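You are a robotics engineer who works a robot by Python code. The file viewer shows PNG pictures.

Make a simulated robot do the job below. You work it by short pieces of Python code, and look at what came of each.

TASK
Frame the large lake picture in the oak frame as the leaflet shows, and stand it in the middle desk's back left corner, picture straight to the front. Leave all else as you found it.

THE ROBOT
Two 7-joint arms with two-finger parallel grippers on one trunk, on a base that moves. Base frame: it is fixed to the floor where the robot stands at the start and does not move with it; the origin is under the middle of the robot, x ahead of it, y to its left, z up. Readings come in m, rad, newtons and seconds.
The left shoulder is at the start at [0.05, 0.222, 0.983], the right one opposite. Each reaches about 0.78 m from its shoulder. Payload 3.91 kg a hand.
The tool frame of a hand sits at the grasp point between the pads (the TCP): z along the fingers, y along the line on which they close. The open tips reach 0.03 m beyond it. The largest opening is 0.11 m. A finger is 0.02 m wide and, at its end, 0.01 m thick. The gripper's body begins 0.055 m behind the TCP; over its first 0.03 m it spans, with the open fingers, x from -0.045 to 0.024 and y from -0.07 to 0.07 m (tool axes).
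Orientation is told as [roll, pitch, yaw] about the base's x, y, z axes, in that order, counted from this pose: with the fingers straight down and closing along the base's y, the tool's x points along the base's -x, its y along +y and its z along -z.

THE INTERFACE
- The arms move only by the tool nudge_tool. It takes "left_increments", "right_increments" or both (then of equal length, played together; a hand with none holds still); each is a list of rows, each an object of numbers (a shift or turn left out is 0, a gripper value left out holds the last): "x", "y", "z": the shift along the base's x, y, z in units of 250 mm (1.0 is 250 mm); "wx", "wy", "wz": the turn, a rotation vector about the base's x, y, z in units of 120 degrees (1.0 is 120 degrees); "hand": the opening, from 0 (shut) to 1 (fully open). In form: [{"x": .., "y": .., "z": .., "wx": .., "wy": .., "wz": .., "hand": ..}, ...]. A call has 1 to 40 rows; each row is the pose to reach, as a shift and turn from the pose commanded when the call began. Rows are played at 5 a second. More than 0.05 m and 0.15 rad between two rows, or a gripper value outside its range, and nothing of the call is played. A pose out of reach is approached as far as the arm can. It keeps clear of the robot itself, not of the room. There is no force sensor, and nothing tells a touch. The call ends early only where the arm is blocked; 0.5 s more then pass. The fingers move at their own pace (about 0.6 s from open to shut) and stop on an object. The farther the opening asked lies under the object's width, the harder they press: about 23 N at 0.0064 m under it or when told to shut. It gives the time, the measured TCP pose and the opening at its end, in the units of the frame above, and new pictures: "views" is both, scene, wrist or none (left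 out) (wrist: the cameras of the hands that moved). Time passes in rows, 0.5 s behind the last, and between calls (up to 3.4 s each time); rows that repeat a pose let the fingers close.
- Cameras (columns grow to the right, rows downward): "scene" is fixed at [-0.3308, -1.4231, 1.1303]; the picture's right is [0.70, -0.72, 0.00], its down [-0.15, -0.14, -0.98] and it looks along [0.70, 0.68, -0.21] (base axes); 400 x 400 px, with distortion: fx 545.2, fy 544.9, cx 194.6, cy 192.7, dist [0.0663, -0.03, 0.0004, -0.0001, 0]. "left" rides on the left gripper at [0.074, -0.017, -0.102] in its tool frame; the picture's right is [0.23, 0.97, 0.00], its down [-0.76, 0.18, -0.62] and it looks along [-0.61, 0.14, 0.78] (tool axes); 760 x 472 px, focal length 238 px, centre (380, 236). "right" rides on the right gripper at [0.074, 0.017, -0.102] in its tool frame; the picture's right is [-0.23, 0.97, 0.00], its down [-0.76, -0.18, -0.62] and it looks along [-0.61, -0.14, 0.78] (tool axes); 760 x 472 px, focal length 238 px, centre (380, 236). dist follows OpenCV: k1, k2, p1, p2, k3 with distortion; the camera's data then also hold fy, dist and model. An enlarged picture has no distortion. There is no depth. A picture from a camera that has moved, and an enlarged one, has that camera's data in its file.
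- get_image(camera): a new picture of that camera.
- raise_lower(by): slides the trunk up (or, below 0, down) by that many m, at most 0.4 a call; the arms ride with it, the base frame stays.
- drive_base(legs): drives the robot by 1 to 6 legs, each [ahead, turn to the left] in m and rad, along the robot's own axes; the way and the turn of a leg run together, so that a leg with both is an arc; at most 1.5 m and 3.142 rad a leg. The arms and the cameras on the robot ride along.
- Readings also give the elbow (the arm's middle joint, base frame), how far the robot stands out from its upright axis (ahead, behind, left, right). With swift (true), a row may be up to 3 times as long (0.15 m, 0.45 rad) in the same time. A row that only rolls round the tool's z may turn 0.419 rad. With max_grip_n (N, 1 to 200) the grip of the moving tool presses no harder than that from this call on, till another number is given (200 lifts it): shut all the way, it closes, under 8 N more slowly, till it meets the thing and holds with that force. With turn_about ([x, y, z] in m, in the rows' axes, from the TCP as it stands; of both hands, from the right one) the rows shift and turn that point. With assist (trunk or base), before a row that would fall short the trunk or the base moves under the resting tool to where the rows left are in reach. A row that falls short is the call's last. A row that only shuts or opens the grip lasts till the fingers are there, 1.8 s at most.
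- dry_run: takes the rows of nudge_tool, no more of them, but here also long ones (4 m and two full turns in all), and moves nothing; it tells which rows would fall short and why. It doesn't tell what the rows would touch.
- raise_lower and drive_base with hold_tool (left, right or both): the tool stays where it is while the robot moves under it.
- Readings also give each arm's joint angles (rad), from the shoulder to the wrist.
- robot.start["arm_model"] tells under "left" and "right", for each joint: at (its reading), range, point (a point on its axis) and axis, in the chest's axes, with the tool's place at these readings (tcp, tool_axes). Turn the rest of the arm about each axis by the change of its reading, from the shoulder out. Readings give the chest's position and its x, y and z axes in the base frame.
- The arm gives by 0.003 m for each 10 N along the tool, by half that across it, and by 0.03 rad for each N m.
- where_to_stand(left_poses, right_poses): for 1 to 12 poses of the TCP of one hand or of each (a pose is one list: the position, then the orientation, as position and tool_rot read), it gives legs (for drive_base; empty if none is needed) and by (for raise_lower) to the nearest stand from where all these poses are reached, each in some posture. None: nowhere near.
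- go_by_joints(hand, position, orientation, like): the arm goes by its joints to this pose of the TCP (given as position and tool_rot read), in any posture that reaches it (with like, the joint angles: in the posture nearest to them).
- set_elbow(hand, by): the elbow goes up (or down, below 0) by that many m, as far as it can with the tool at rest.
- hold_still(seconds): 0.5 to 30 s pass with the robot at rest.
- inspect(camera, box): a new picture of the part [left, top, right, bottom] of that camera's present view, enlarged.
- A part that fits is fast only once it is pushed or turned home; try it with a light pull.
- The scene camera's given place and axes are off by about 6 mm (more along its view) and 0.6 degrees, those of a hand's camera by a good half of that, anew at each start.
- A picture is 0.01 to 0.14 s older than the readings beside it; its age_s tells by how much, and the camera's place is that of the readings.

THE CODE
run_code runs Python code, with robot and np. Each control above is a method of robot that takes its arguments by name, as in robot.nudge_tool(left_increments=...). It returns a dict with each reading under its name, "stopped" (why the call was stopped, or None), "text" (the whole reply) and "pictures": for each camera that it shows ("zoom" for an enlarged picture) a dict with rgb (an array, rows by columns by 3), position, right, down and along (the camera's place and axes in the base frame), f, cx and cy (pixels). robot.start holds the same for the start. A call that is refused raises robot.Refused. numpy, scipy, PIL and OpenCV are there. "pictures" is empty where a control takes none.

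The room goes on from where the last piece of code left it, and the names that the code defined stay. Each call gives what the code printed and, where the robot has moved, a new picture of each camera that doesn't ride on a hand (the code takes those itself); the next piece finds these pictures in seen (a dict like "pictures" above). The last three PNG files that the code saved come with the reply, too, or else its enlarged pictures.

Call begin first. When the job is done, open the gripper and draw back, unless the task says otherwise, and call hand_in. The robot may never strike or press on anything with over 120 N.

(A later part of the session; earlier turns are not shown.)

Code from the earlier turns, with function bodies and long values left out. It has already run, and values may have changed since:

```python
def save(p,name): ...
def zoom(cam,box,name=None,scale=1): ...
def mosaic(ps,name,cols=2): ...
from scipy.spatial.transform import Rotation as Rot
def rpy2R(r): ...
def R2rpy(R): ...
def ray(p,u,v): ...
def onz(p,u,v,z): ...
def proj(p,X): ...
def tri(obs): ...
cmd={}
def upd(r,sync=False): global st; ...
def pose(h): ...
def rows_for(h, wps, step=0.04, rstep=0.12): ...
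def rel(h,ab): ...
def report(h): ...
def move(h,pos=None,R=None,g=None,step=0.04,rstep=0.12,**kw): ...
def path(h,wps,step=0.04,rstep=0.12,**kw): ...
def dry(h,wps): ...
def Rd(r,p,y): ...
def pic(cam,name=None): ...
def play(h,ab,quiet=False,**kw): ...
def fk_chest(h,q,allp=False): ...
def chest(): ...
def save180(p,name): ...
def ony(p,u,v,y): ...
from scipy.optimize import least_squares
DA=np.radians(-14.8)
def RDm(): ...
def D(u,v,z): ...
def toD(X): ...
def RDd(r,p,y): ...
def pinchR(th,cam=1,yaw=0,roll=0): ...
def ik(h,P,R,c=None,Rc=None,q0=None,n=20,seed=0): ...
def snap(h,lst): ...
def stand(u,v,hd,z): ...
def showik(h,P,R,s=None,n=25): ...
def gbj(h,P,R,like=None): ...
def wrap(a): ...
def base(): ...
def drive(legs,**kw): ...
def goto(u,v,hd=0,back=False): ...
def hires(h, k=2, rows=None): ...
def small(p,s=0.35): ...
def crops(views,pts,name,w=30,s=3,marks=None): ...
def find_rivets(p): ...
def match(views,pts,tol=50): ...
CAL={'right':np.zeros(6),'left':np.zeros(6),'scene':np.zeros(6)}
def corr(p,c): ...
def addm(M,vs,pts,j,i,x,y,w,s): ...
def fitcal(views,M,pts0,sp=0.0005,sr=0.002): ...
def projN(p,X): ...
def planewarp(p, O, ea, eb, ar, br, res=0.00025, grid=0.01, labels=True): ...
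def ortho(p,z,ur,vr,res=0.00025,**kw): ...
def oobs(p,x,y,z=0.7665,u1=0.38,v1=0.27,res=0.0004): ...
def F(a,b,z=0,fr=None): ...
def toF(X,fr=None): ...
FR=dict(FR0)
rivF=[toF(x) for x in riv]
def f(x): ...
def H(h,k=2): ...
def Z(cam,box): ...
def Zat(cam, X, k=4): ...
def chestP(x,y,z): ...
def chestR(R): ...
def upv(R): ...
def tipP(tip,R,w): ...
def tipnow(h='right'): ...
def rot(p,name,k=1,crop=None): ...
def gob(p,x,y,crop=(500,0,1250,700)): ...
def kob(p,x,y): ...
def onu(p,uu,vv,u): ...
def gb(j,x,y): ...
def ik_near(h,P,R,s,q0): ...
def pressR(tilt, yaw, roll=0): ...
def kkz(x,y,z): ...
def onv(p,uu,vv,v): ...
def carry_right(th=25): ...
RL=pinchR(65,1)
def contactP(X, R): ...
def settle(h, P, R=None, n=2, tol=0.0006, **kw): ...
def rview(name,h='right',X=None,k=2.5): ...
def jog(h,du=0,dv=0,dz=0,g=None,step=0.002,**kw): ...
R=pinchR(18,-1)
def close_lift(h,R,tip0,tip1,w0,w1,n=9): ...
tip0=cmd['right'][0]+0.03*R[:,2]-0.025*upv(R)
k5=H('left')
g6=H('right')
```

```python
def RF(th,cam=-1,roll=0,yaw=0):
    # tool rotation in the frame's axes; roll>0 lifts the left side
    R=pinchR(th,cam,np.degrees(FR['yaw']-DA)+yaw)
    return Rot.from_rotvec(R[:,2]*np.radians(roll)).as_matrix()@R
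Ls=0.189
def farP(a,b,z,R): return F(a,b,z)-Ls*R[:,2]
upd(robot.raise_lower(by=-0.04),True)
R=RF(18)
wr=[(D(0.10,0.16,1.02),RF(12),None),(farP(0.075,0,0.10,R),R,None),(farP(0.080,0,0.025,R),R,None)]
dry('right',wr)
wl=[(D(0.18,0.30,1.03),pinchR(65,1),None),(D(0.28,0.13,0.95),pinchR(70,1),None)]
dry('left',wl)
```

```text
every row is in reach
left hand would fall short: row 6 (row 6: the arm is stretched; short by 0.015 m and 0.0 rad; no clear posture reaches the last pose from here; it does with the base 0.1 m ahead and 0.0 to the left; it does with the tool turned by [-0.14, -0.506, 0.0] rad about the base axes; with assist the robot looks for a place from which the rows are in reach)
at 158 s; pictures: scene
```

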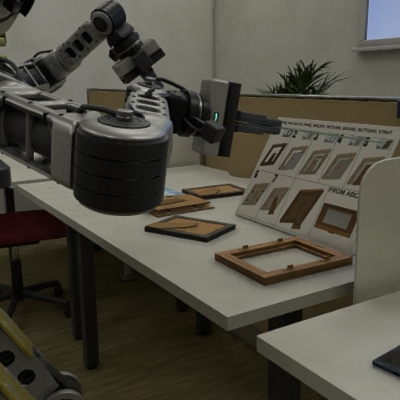

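```python
path('right',wr,step=0.03)
wl=[(D(0.18,0.30,1.03),pinchR(65,1),None),(D(0.27,0.17,0.94),pinchR(65,1),None)]
dry('left',wl); path('left',wl)
k6=H('left'); rot(k6,'a.png',1,(300,0,1300,700))
def sview(name=None,box=(212,215,358,300)):
    a=Z('scene',[205,200,290,285]); b=Z('scene',[275,205,360,290])
    if name: mosaic([small(a,2),small(b,2)],name)
    return a,b
sa,sb=sview('b.png')
```

```text
right pos [ 0.4755 -0.7723  0.8478] rpy [-72.    0.2  74.4] open 0.0013 err mm [ 0.9  0.3 -2.1] deg [-0.2  0.1 -0.1] j [ 0.88  0.56 -1.5   1.94 -0.34 -1.19 -0.06] elbow [0.1162, -0.9444, 0.9376]
every row is in reach
left pos [ 0.5935 -0.7974  0.9391] rpy [  25.     0.1 -104.8] open 0.0001 err mm [ 0.   2.2 -0.9] deg [ 0.1 -0.1  0. ] j [ 1.55 -0.09 -1.47  0.82  1.09 -1.44 -0.45] elbow [0.4387, -0.5005, 1.0981]
at 164 s; pictures: scene, a.png, b.png
```

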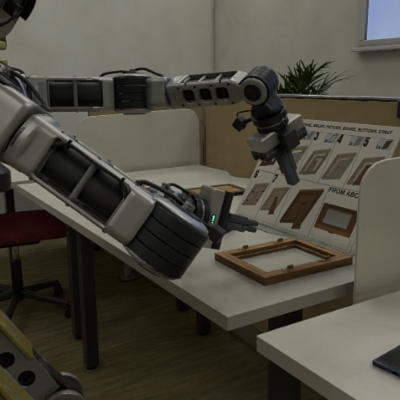

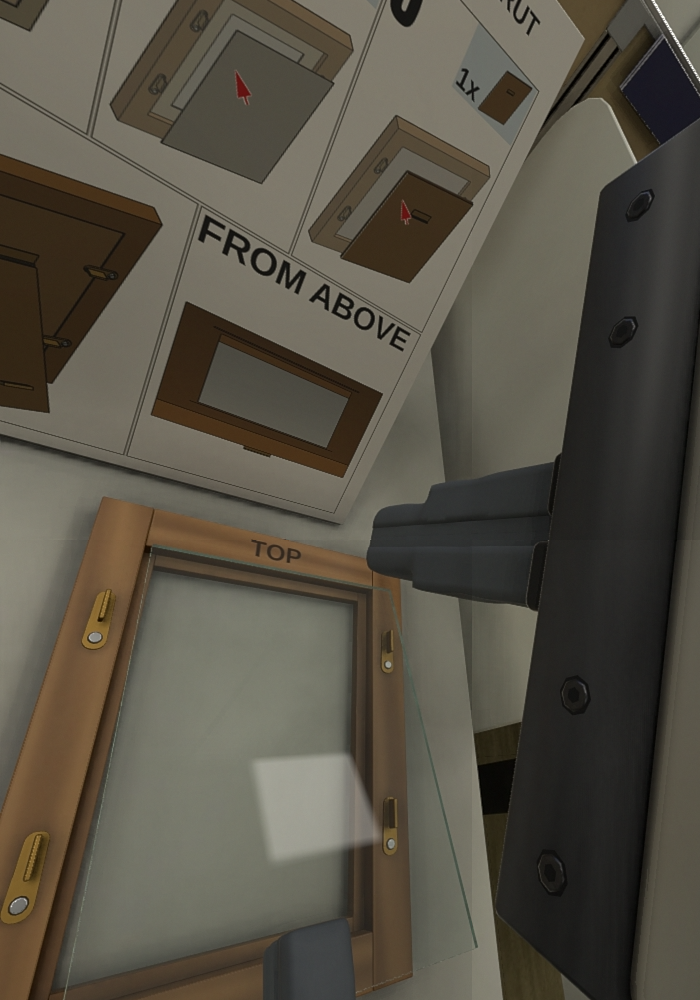

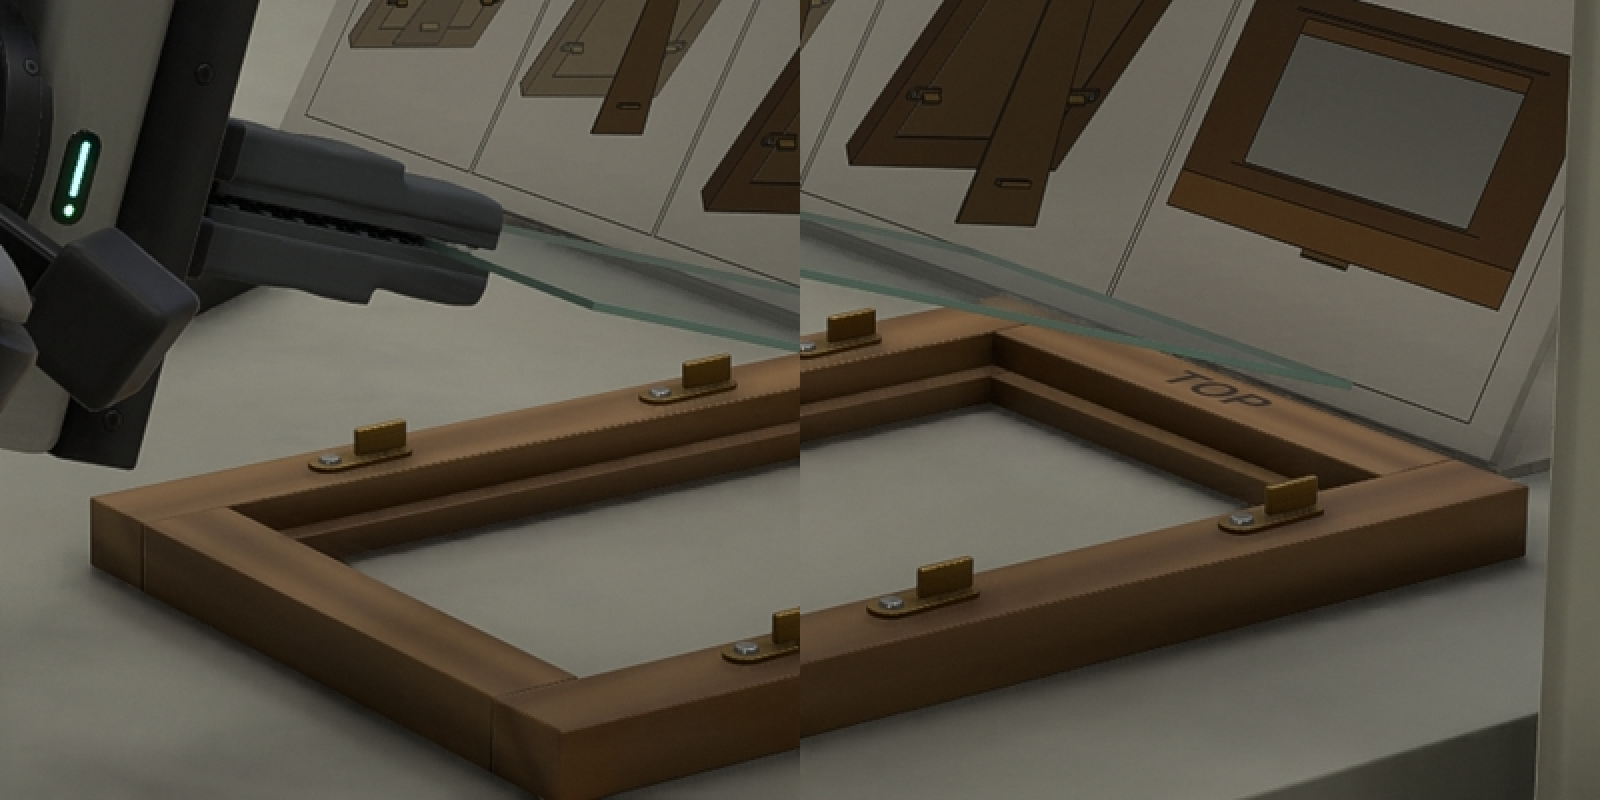

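```python
def refine(p,fr=None,tol=10,verbose=True):
    # re-seat a hand camera's pose on the rivets
    pts=[F(*x,fr=fr) for x in rivF]; M=match([p],pts,tol)
    def f(c): return np.r_[np.concatenate([proj(corr(p,c),pts[i])-m for (j,i),m in M.items()])/0.4,c[:3]/0.001,c[3:]/0.003]
    s=least_squares(f,np.zeros(6),x_scale=0.01)
    if verbose: print('refine',len(M),(s.x*1000).round(1),np.abs(s.fun[:-6]).max()*0.4)
    return corr(p,s.x)
k6r=refine(k6)
def lob(p,x,y,crop=(300,0,1300,700)): return (p,crop[2]-y,crop[1]+x)
print([proj(sb,F(*x))*2+[800,0] for x in rivF[2:]],[proj(sa,F(*x))*2 for x in rivF[:3]])
P,Rm=pose('right')
for nm,o in dict(FR=[lob(k6r,386,589),(sb,552/2,383/2)],NR=[lob(k6r,477,945),(sa,596/2,302/2)]).items():
    X,e=tri(o); print(nm,toF(X),np.round(e,4),'tool',Rm.T@(X-P))
```

```text
refine 3 [-0.8 -1.3  1.7  1.6  0.1  1.3] 0.2893472995559705
[array([892.2667, 601.142 ]), array([1241.7406,  518.2074])] [array([330.2339, 459.6851]), array([659.9234, 391.5282]), array([747.6441, 646.8453])]
FR [ 0.0819 -0.0617  0.0221] [0.0006 0.0006] tool [0.0621 0.0007 0.1906]
NR [-0.0875 -0.0647  0.0788] [0.0004 0.0004] tool [ 0.0655 -0.0007  0.0119]
at 164 s; pictures: none, as the robot has not moved
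```

```python
R=RF(18,yaw=-0.5)
def setfar(a,b,z,R,**kw):
    ok=move('right',farP(a,b,z,R)+off,R,**kw); P,Rm=pose('right'); print('far(meas)',toF(P+Ls*Rm[:,2])); return ok
off=np.array([0,0,0.0])
setfar(0.078,0,0.006,R,step=0.008)
move('left',D(0.235,0.155,0.93),pinchR(68,1))
def H4(h,box,k=4):
    # stitched enlarged picture of box (in plain pixels), tiles of 760/k x 472/k
    tw,th=760/k,472/k; nx=int(np.ceil((box[2]-box[0])/tw-1e-6)); ny=int(np.ceil((box[3]-box[1])/th-1e-6))
    big=np.zeros((472*ny,760*nx,3),np.uint8); p0=None
    for j in range(ny):
        for i in range(nx):
            p=zoom(h,[box[0]+i*tw,box[1]+j*th,box[0]+(i+1)*tw,box[1]+(j+1)*th]); big[472*j:472*(j+1),760*i:760*(i+1)]=p['rgb']
            if p0 is None: p0=dict(p)
    p0['rgb']=big; p0['tcp']=pose(h); return corr(p0,CAL[h])
k7=H4('left',[95,0,475,236]); k7r=refine(k7,tol=20)
rot(k7,'a.png',1)
```

```text
right pos [ 0.4731 -0.7692  0.8299] rpy [-72.    0.1  73.9] open 0.0013 err mm [ 0.   1.4 -1. ] deg [-0.1  0.1 -0. ] j [ 0.85  0.54 -1.5   1.91 -0.37 -1.18 -0.04] elbow [0.1143, -0.9355, 0.9271]
far(meas) [0.0776 0.0011 0.0049]
left pos [ 0.5578 -0.8024  0.9291] rpy [  21.8   -0.1 -104.6] open 0.0001 err mm [ 2.   2.8 -0.9] deg [-0.1  0.2  0.2] j [ 1.52 -0.09 -1.46  0.91  1.1  -1.5  -0.37] elbow [0.4319, -0.5003, 1.0888]
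refine 3 [-2.1  0.   0.8  0.9 -2.5  0.3] 0.8952474851212457
at 166 s; pictures: scene, a.png
```

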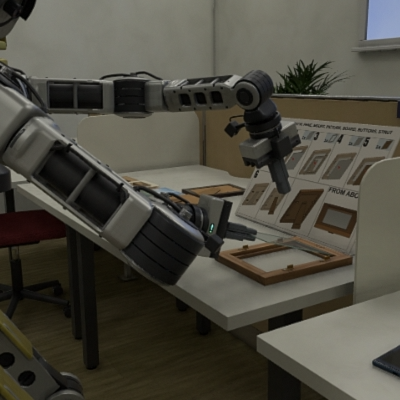

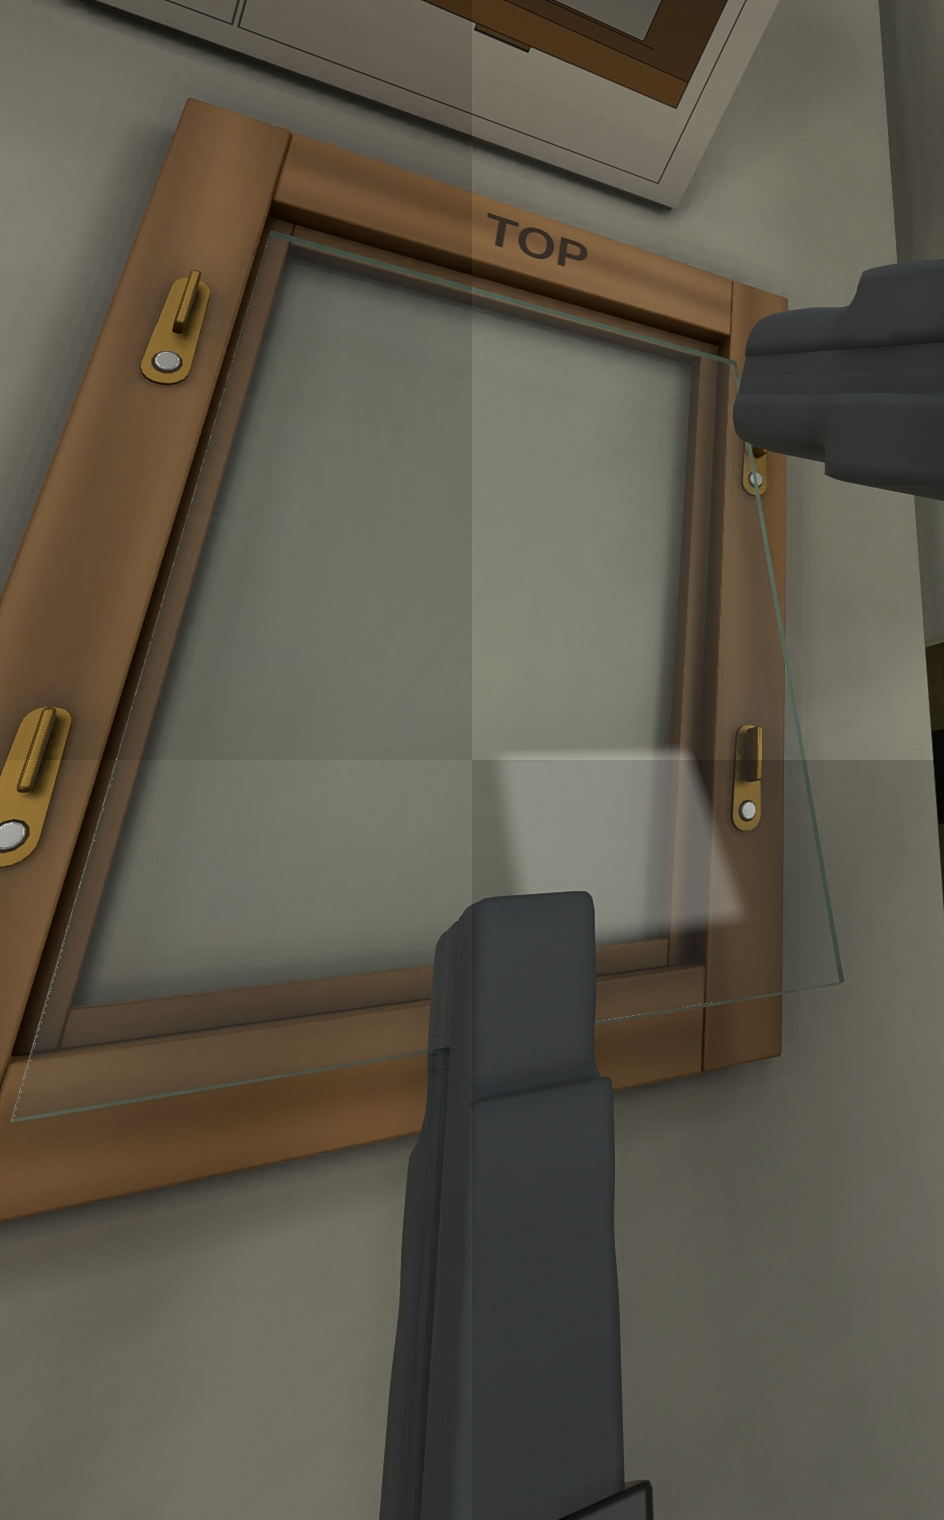

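```python
def lo7(p,x,y): return (p,1520-y,x)
def onplane(p,u,v,O,n):
    o,d=ray(p,u,v); return o+d*((O-o)@n)/(d@n)
print('cam',toF(k7r['position']))
for nm,(x,y) in dict(rFL=(273,200),rFR=(730,334),rNR=(704,965),rNL=(10,1057),oFL=(188,98),oFR=(787,298),oNR=(781,1055)).items(): print(nm,toF(onz(*lo7(k7r,x,y),FR['c'][2])))
P,Rm=pose('right'); n=upv(Rm)
for dz in (0.001,0.0,-0.001):
  print(dz,[toF(onplane(*lo7(k7r,x,y),P+n*dz,n)) for x,y in [(271,232),(736,361),(843,982),(11,1121)]])
sa,sb=sview('b.png')
```

```text
cam [-0.0672  0.0676  0.2525]
rFL [0.0899 0.0642 0.    ]
rFR [ 0.0904 -0.0641  0.    ]
rNR [-0.0899 -0.0638  0.    ]
rNL [-0.089   0.0647  0.    ]
oFL [0.1114 0.0864 0.    ]
oFR [ 0.1118 -0.0859  0.    ]
oNR [-0.112  -0.0862  0.    ]
0.001 [array([0.0775, 0.0628, 0.0056]), array([ 0.0779, -0.0638,  0.0053]), array([-0.091 , -0.0639,  0.0607]), array([-0.0908,  0.0634,  0.0607])]
0.0 [array([0.0782, 0.0628, 0.0042]), array([ 0.0787, -0.0645,  0.004 ]), array([-0.0911, -0.0646,  0.0597]), array([-0.0909,  0.0634,  0.0597])]
-0.001 [array([0.079 , 0.0627, 0.0029]), array([ 0.0794, -0.0652,  0.0027]), array([-0.0912, -0.0653,  0.0587]), array([-0.091 ,  0.0634,  0.0587])]
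at 166 s; pictures: b.png
```

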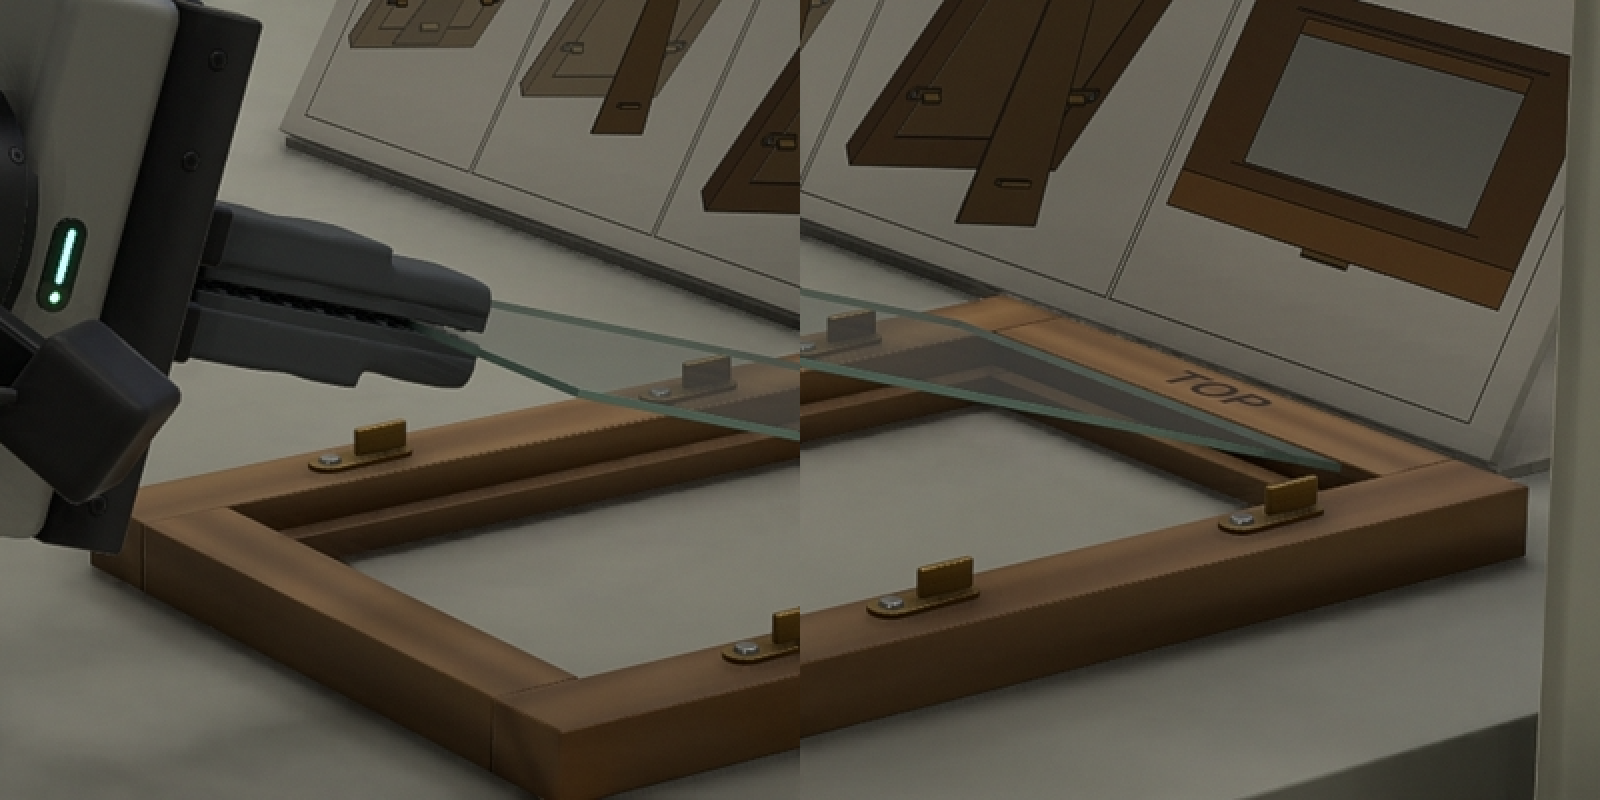

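```python
setfar(0.079,0.0005,0.003,R,step=0.002)
setfar(0.079,0.0005,-0.004,R,step=0.002)
def lview(name,box=[190,0,475,236]):
    k=H4('left',[95,0,475,236]); rot(k,name,1,(300,0,1520,944)); return k
k8=lview('a.png')
sa,sb=sview('b.png')
```

```text
right pos [ 0.4735 -0.7707  0.8282] rpy [-71.8   0.1  74. ] open 0.0013 err mm [-0.7 -0.3  0.3] deg [-0.1  0.2  0. ] j [ 0.85  0.54 -1.5   1.9  -0.38 -1.18 -0.04] elbow [0.1135, -0.9353, 0.9244]
far(meas) [ 0.0783 -0.      0.0028]
right pos [ 0.472  -0.7703  0.8212] rpy [-71.8   0.1  74. ] open 0.0013 err mm [-2.2  0.1  0.3] deg [-0.1  0.2  0. ] j [ 0.83  0.54 -1.51  1.89 -0.4  -1.17 -0.02] elbow [0.1111, -0.935, 0.9202]
far(meas) [ 0.0767 -0.0001 -0.0042]
at 168 s; pictures: scene, a.png, b.png
```

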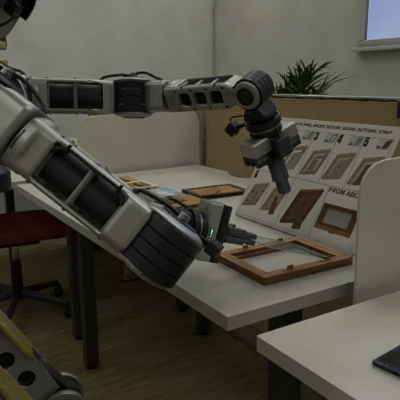

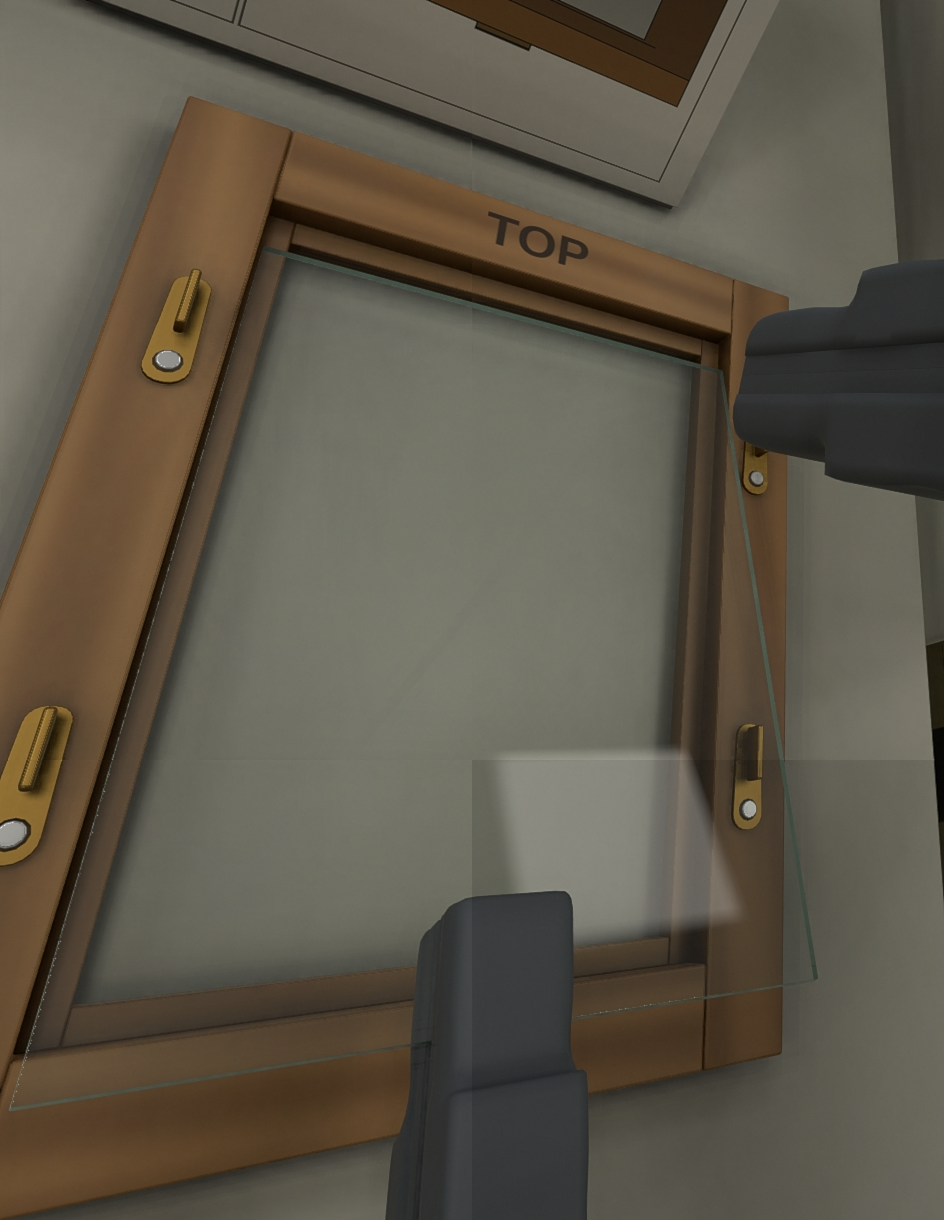

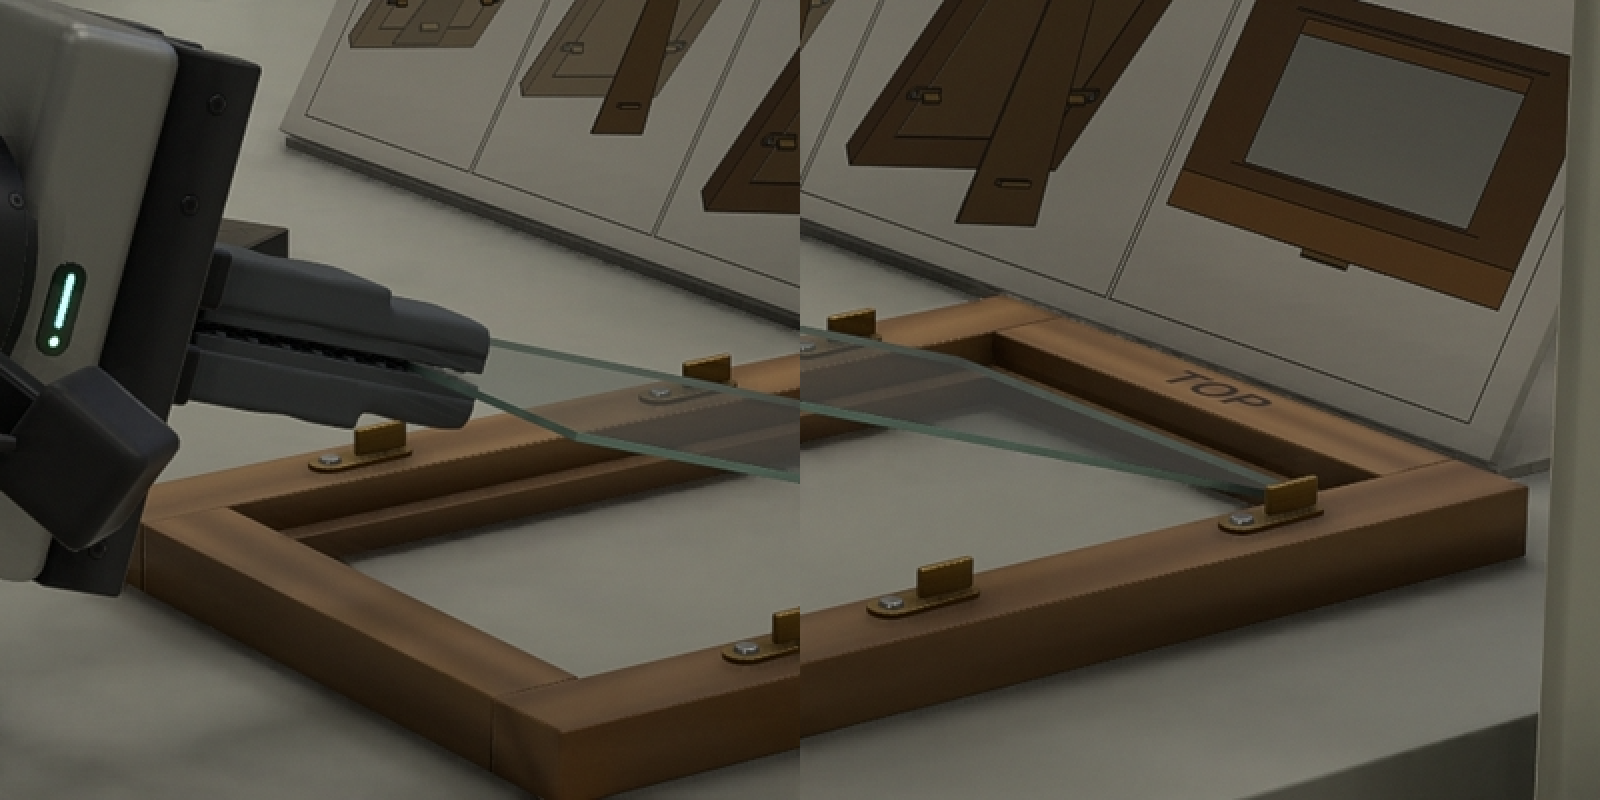

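```python
R=RF(15,yaw=-0.5)
setfar(0.084,0.0005,-0.005,R,step=0.003,rstep=0.02)
setfar(0.0895,0.0005,-0.0065,R,step=0.002)
k8=lview('a.png')
move('left',D(0.285,0.25,0.93),pinchR(68,1))
sa,sb=sview('b.png')
```

```text
right pos [ 0.4757 -0.7717  0.8101] rpy [-74.8   0.2  73.8] open 0.0013 err mm [-0.6 -0.8 -0.3] deg [-0.2  0.2 -0.2] j [ 0.8   0.52 -1.52  1.83 -0.5  -1.14  0.04] elbow [0.1092, -0.9285, 0.913]
far(meas) [ 0.0835 -0.0011 -0.0059]
right pos [ 0.4826 -0.7723  0.807 ] rpy [-74.8   0.1  73.8] open 0.0013 err mm [ 1.   0.1 -1.9] deg [-0.1  0.2 -0.2] j [ 0.81  0.51 -1.52  1.81 -0.5  -1.13  0.04] elbow [0.1142, -0.9263, 0.9134]
far(meas) [ 0.0903  0.0003 -0.009 ]
left pos [ 0.6288 -0.7247  0.9305] rpy [  21.9   -0.1 -104.9] open 0.0001 err mm [0.4 1.4 0.5] deg [-0.1  0.1 -0.1] j [ 1.52  0.18 -1.45  1.04  1.14 -1.46 -0.49] elbow [0.472, -0.4311, 1.089]
at 171 s; pictures: scene, a.png, b.png
```

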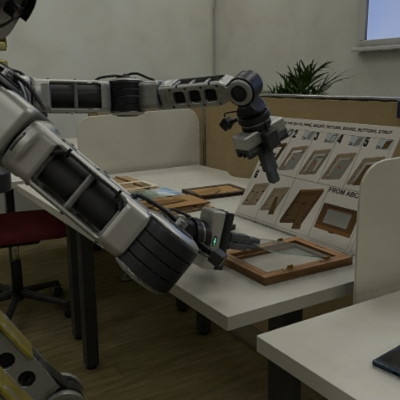

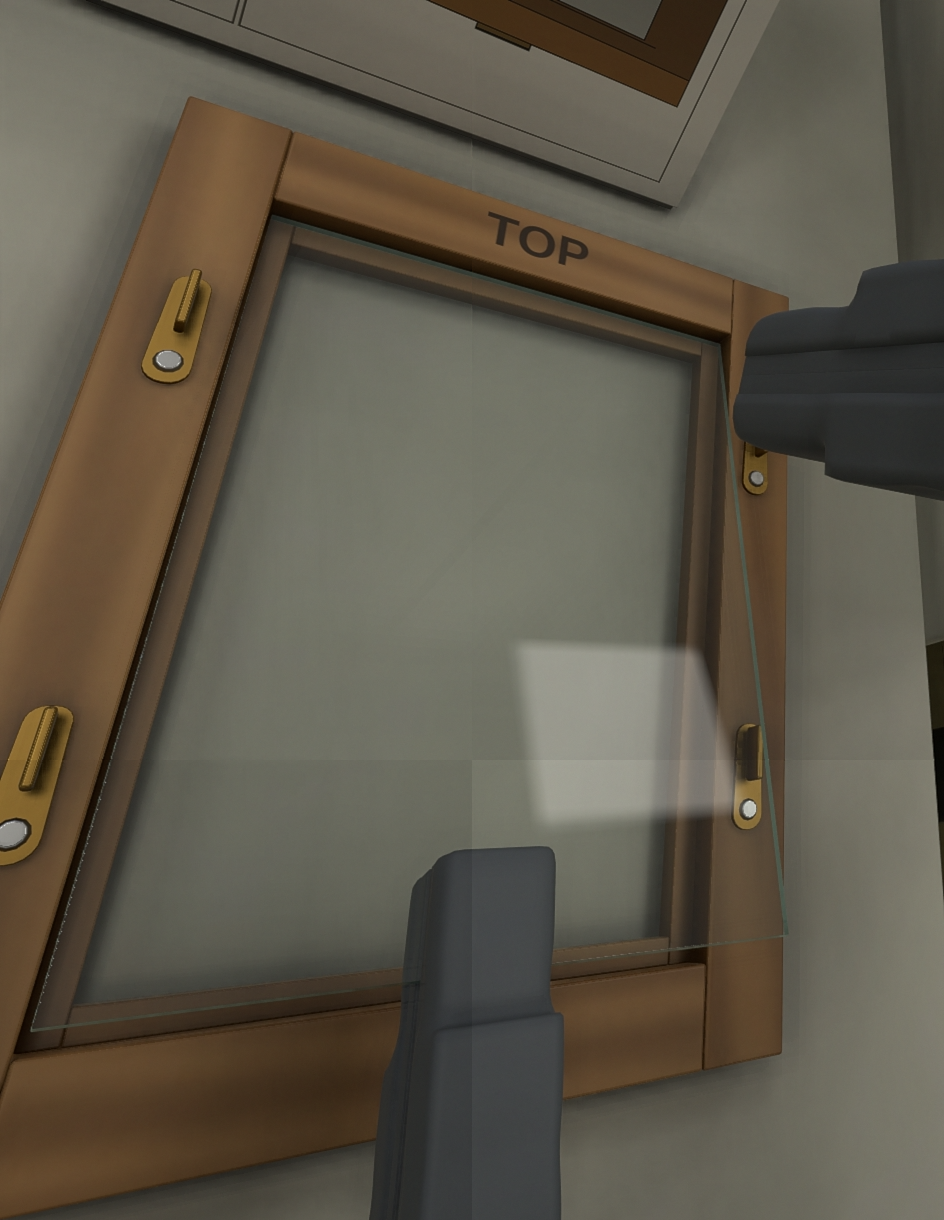

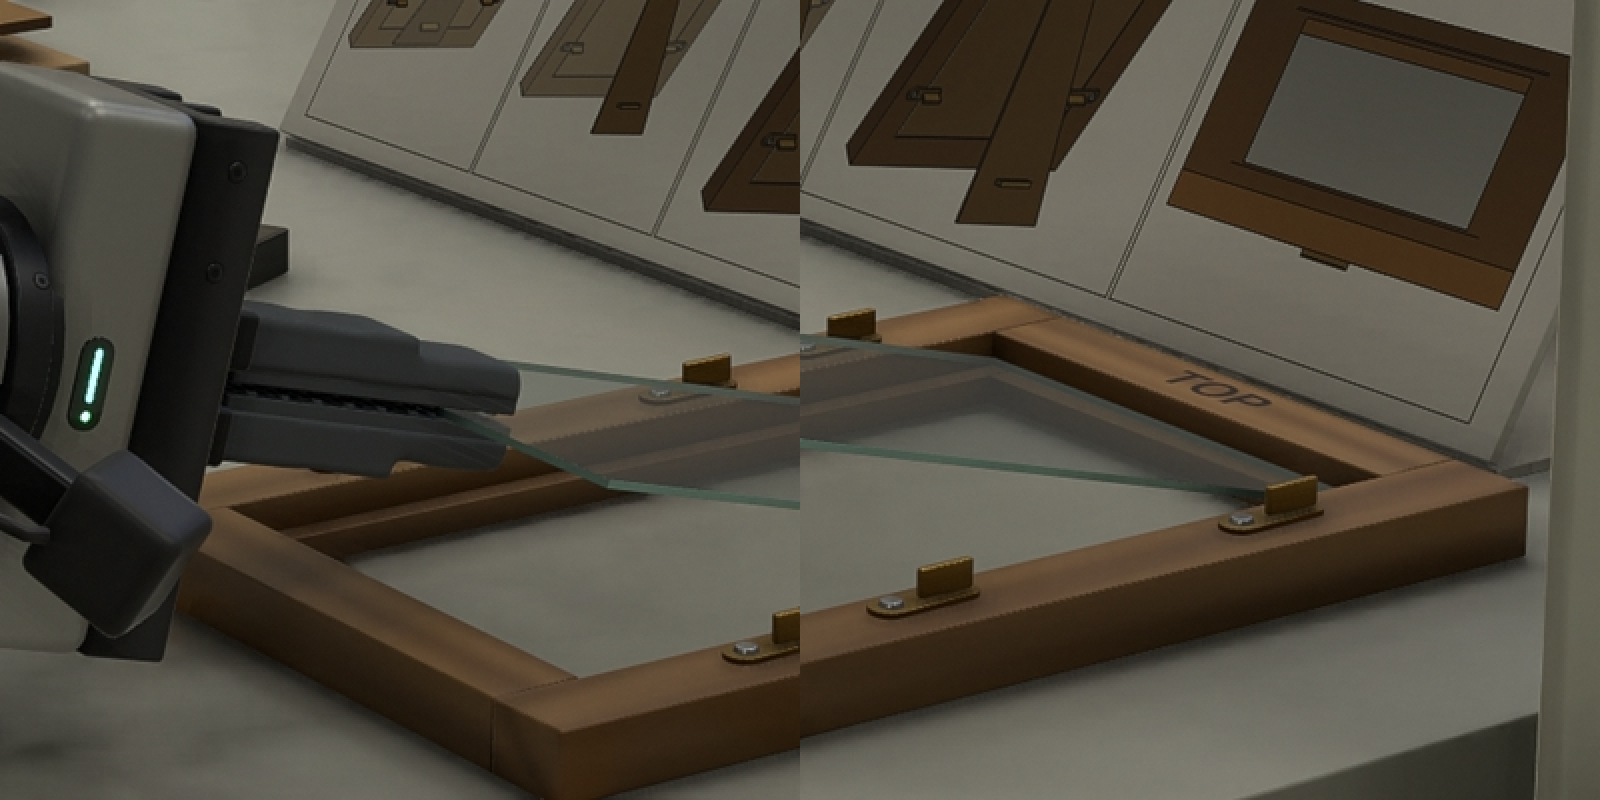

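```python
def cP(C,R,w,d): return tipP(C+d*R[:,2],R,w)   # TCP when the sheet edge C lies on the lower pad, d from its tip
def release1(d,w1=0.03,fwd=0.001,n=8):
    P,R=cmd['right']; ab=[]
    for i in range(1,n+1):
        s=i/n; ab.append((P+Rot.from_euler('z',FR['yaw']).apply([fwd*s,0,0]),R,0.002+(w1-0.002)*s))
    play('right',ab)
    P,R=cmd['right']; C=P+(0.03-d)*R[:,2]-w1/2*upv(R); print('C',toF(C)); return C
def steepen(C,d,th0,th1,w=0.03,n=12,C1=None,**kw):
    ab=[]; C1=C if C1 is None else C1
    for i in range(1,n+1):
        R=RF(th0+(th1-th0)*i/n,**kw); ab.append((cP(C+(C1-C)*i/n,R,w,d),R,w))
    return play('right',ab)
C=release1(0.0185)
sa,sb=sview('a.png')
steepen(C,0.0185,15,40,n=8,yaw=-0.5)
sa,sb=sview('b.png')
```

```text
right pos [ 0.4821 -0.7725  0.8076] rpy [-74.8   0.1  73.8] open 0.0298 err mm [-0.4  0.2 -1.3] deg [-0.1  0.2 -0.2] j [ 0.81  0.51 -1.51  1.81 -0.5  -1.13  0.04] elbow [0.1118, -0.9263, 0.9152]
C [-0.0848  0.002   0.025 ]
right pos [ 0.4913 -0.7745  0.8096] rpy [-50.    0.1  74. ] open 0.0298 err mm [ 1.   0.4 -0.7] deg [-0.   0.1  0.1] j [ 0.99  0.48 -1.45  1.81  0.21 -1.21 -0.28] elbow [0.147, -0.9345, 0.951]
at 175 s; pictures: scene, a.png, b.png
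```

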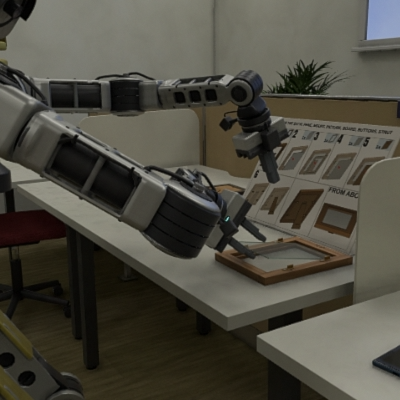

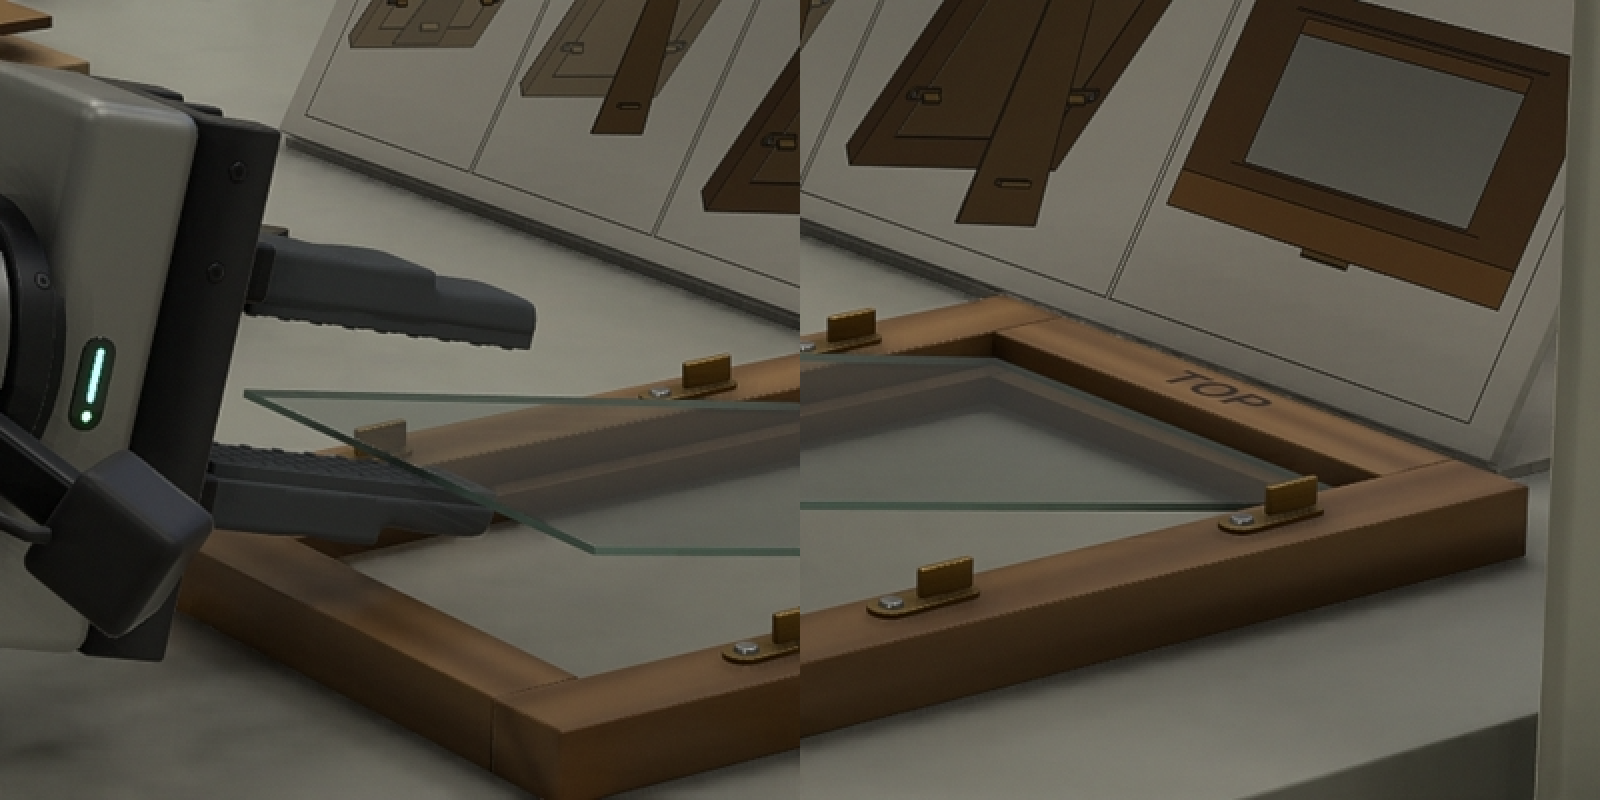

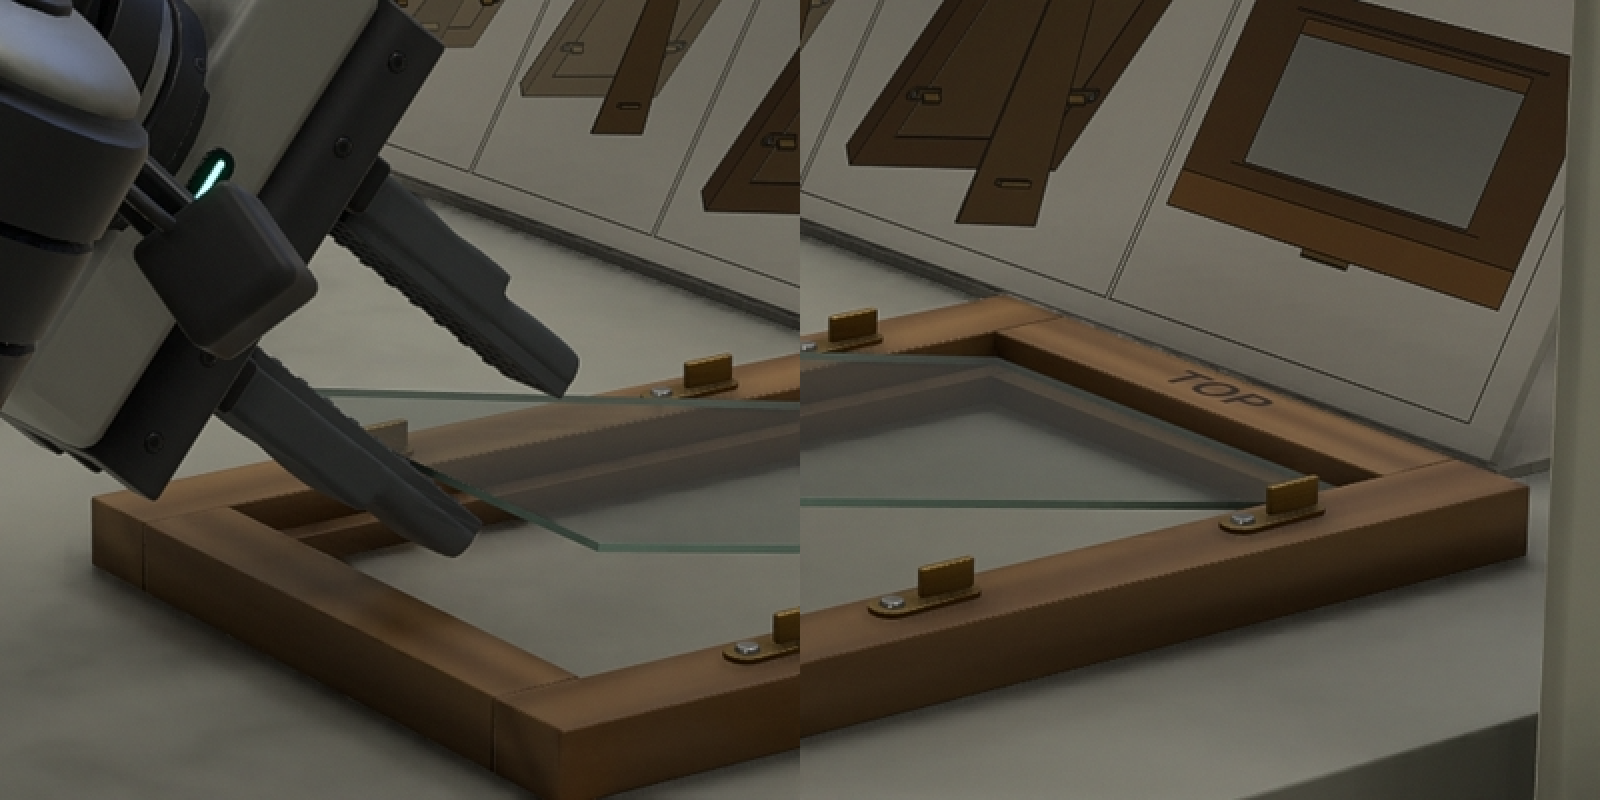

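```python
def Fv(a,b,z): return Rot.from_euler('z',FR['yaw']).apply([a,b,z])
steepen(C,0.0185,40,65,n=8,C1=C+Fv(-0.0007,0,0),yaw=-0.5)
sa,sb=sview('a.png')
def fjog(h,a=0,b=0,z=0,step=0.001,**kw): return move(h,cmd[h][0]+Fv(a,b,z),None,step=step,**kw)
fjog('right',a=-0.005)
sa,sb=sview('b.png')
print(toF(tipnow()))
```

```text
right pos [ 0.4973 -0.7774  0.8065] rpy [-25.   -0.1  74.1] open 0.0298 err mm [ 0.1 -0.5 -1.7] deg [0.1 0.  0.2] j [ 1.12  0.38 -1.36  1.57  0.79 -1.35 -0.58] elbow [0.1822, -0.9238, 0.9798]
right pos [ 0.4926 -0.7751  0.8086] rpy [-25.1  -0.2  74.1] open 0.0298 err mm [0.2 0.5 0.4] deg [ 0.1 -0.1  0.2] j [ 1.11  0.38 -1.36  1.6   0.78 -1.36 -0.57] elbow [0.1819, -0.9217, 0.9774]
[-0.0825  0.0026  0.0086]
at 178 s; pictures: scene, a.png, b.png
```

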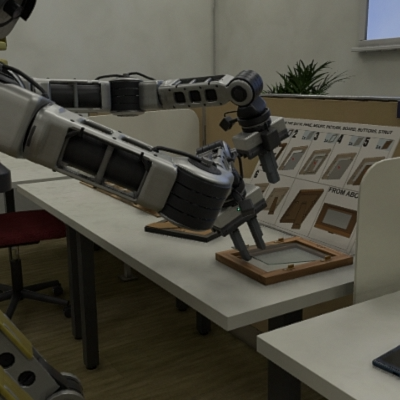

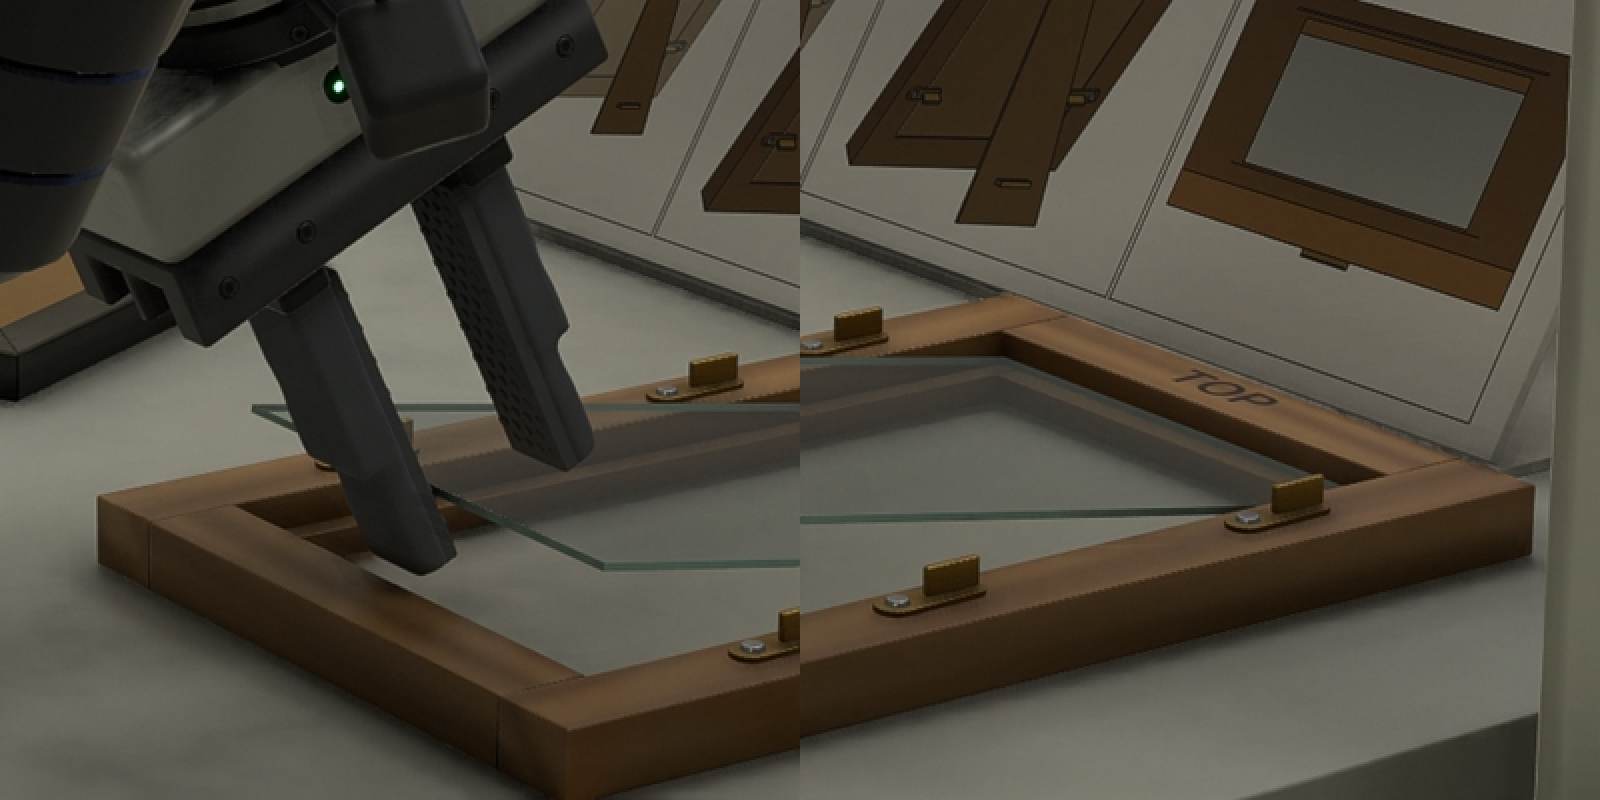

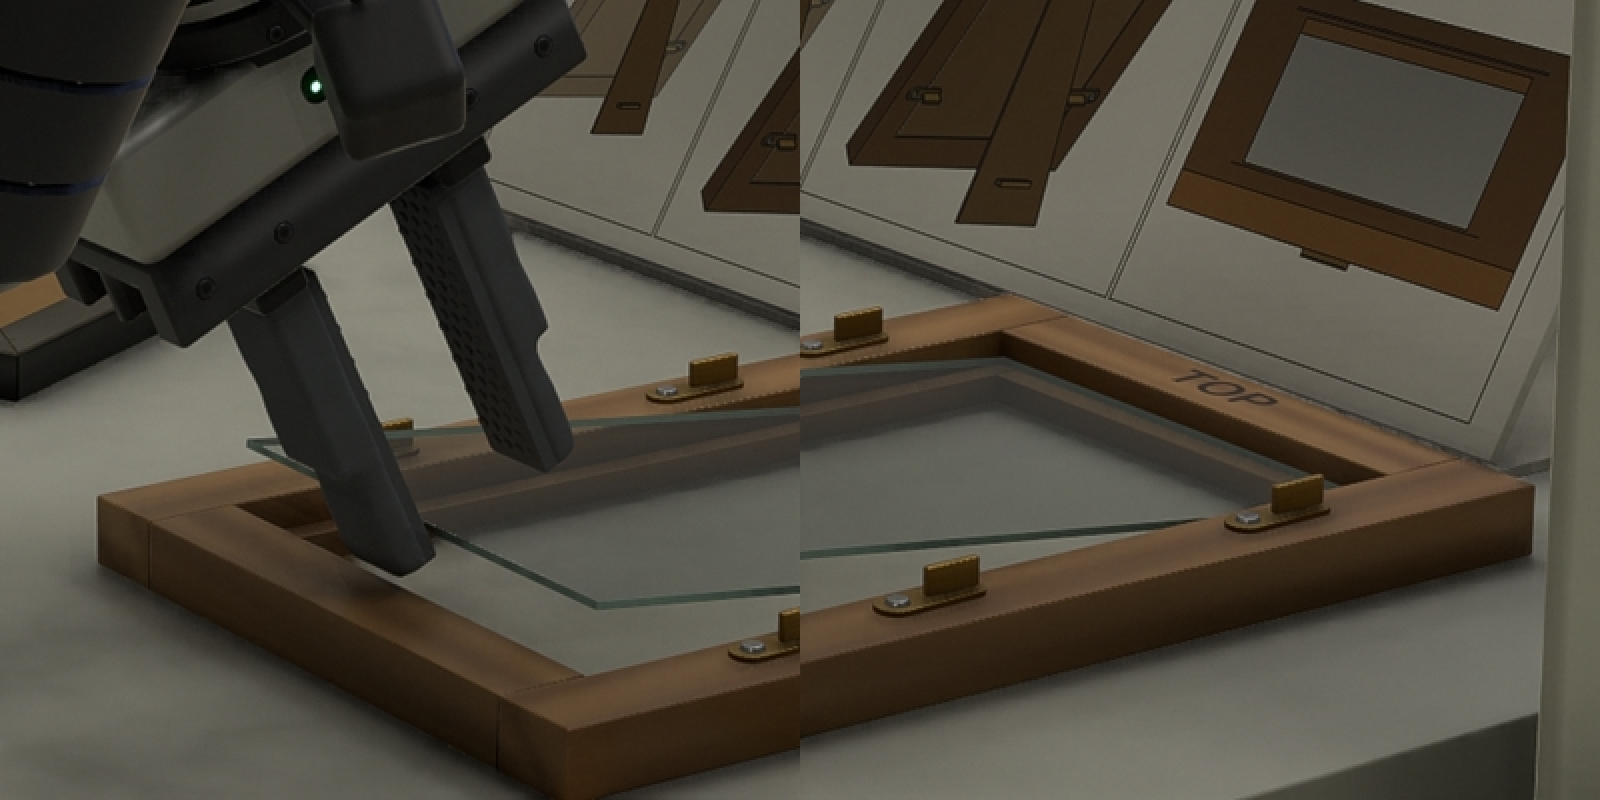

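```python
fjog('right',a=-0.0012,z=-0.0035)
fjog('right',a=-0.003,step=0.0006)
sa,sb=sview('a.png')
fjog('right',a=-0.004,step=0.0008)
sa,sb=sview('b.png')
```

```text
right pos [ 0.4908 -0.7753  0.8048] rpy [-25.1  -0.2  74.1] open 0.0298 err mm [-0.4 -0.1  0.1] deg [ 0.1 -0.1  0.2] j [ 1.11  0.39 -1.36  1.59  0.78 -1.36 -0.57] elbow [0.1785, -0.9238, 0.9748]
right pos [ 0.4873 -0.7749  0.8036] rpy [-25.2  -0.2  74.1] open 0.0293 err mm [-1.  -0.5 -1.1] deg [ 0.1 -0.2  0.2] j [ 1.11  0.39 -1.38  1.61  0.78 -1.35 -0.55] elbow [0.1797, -0.9242, 0.9783]
right pos [ 0.4836 -0.7742  0.8047] rpy [-25.1  -0.2  74.1] open 0.0295 err mm [-0.9 -0.8 -0. ] deg [ 0.1 -0.1  0.2] j [ 1.11  0.4  -1.38  1.63  0.78 -1.35 -0.54] elbow [0.1741, -0.9291, 0.9768]
at 182 s; pictures: scene, a.png, b.png
```

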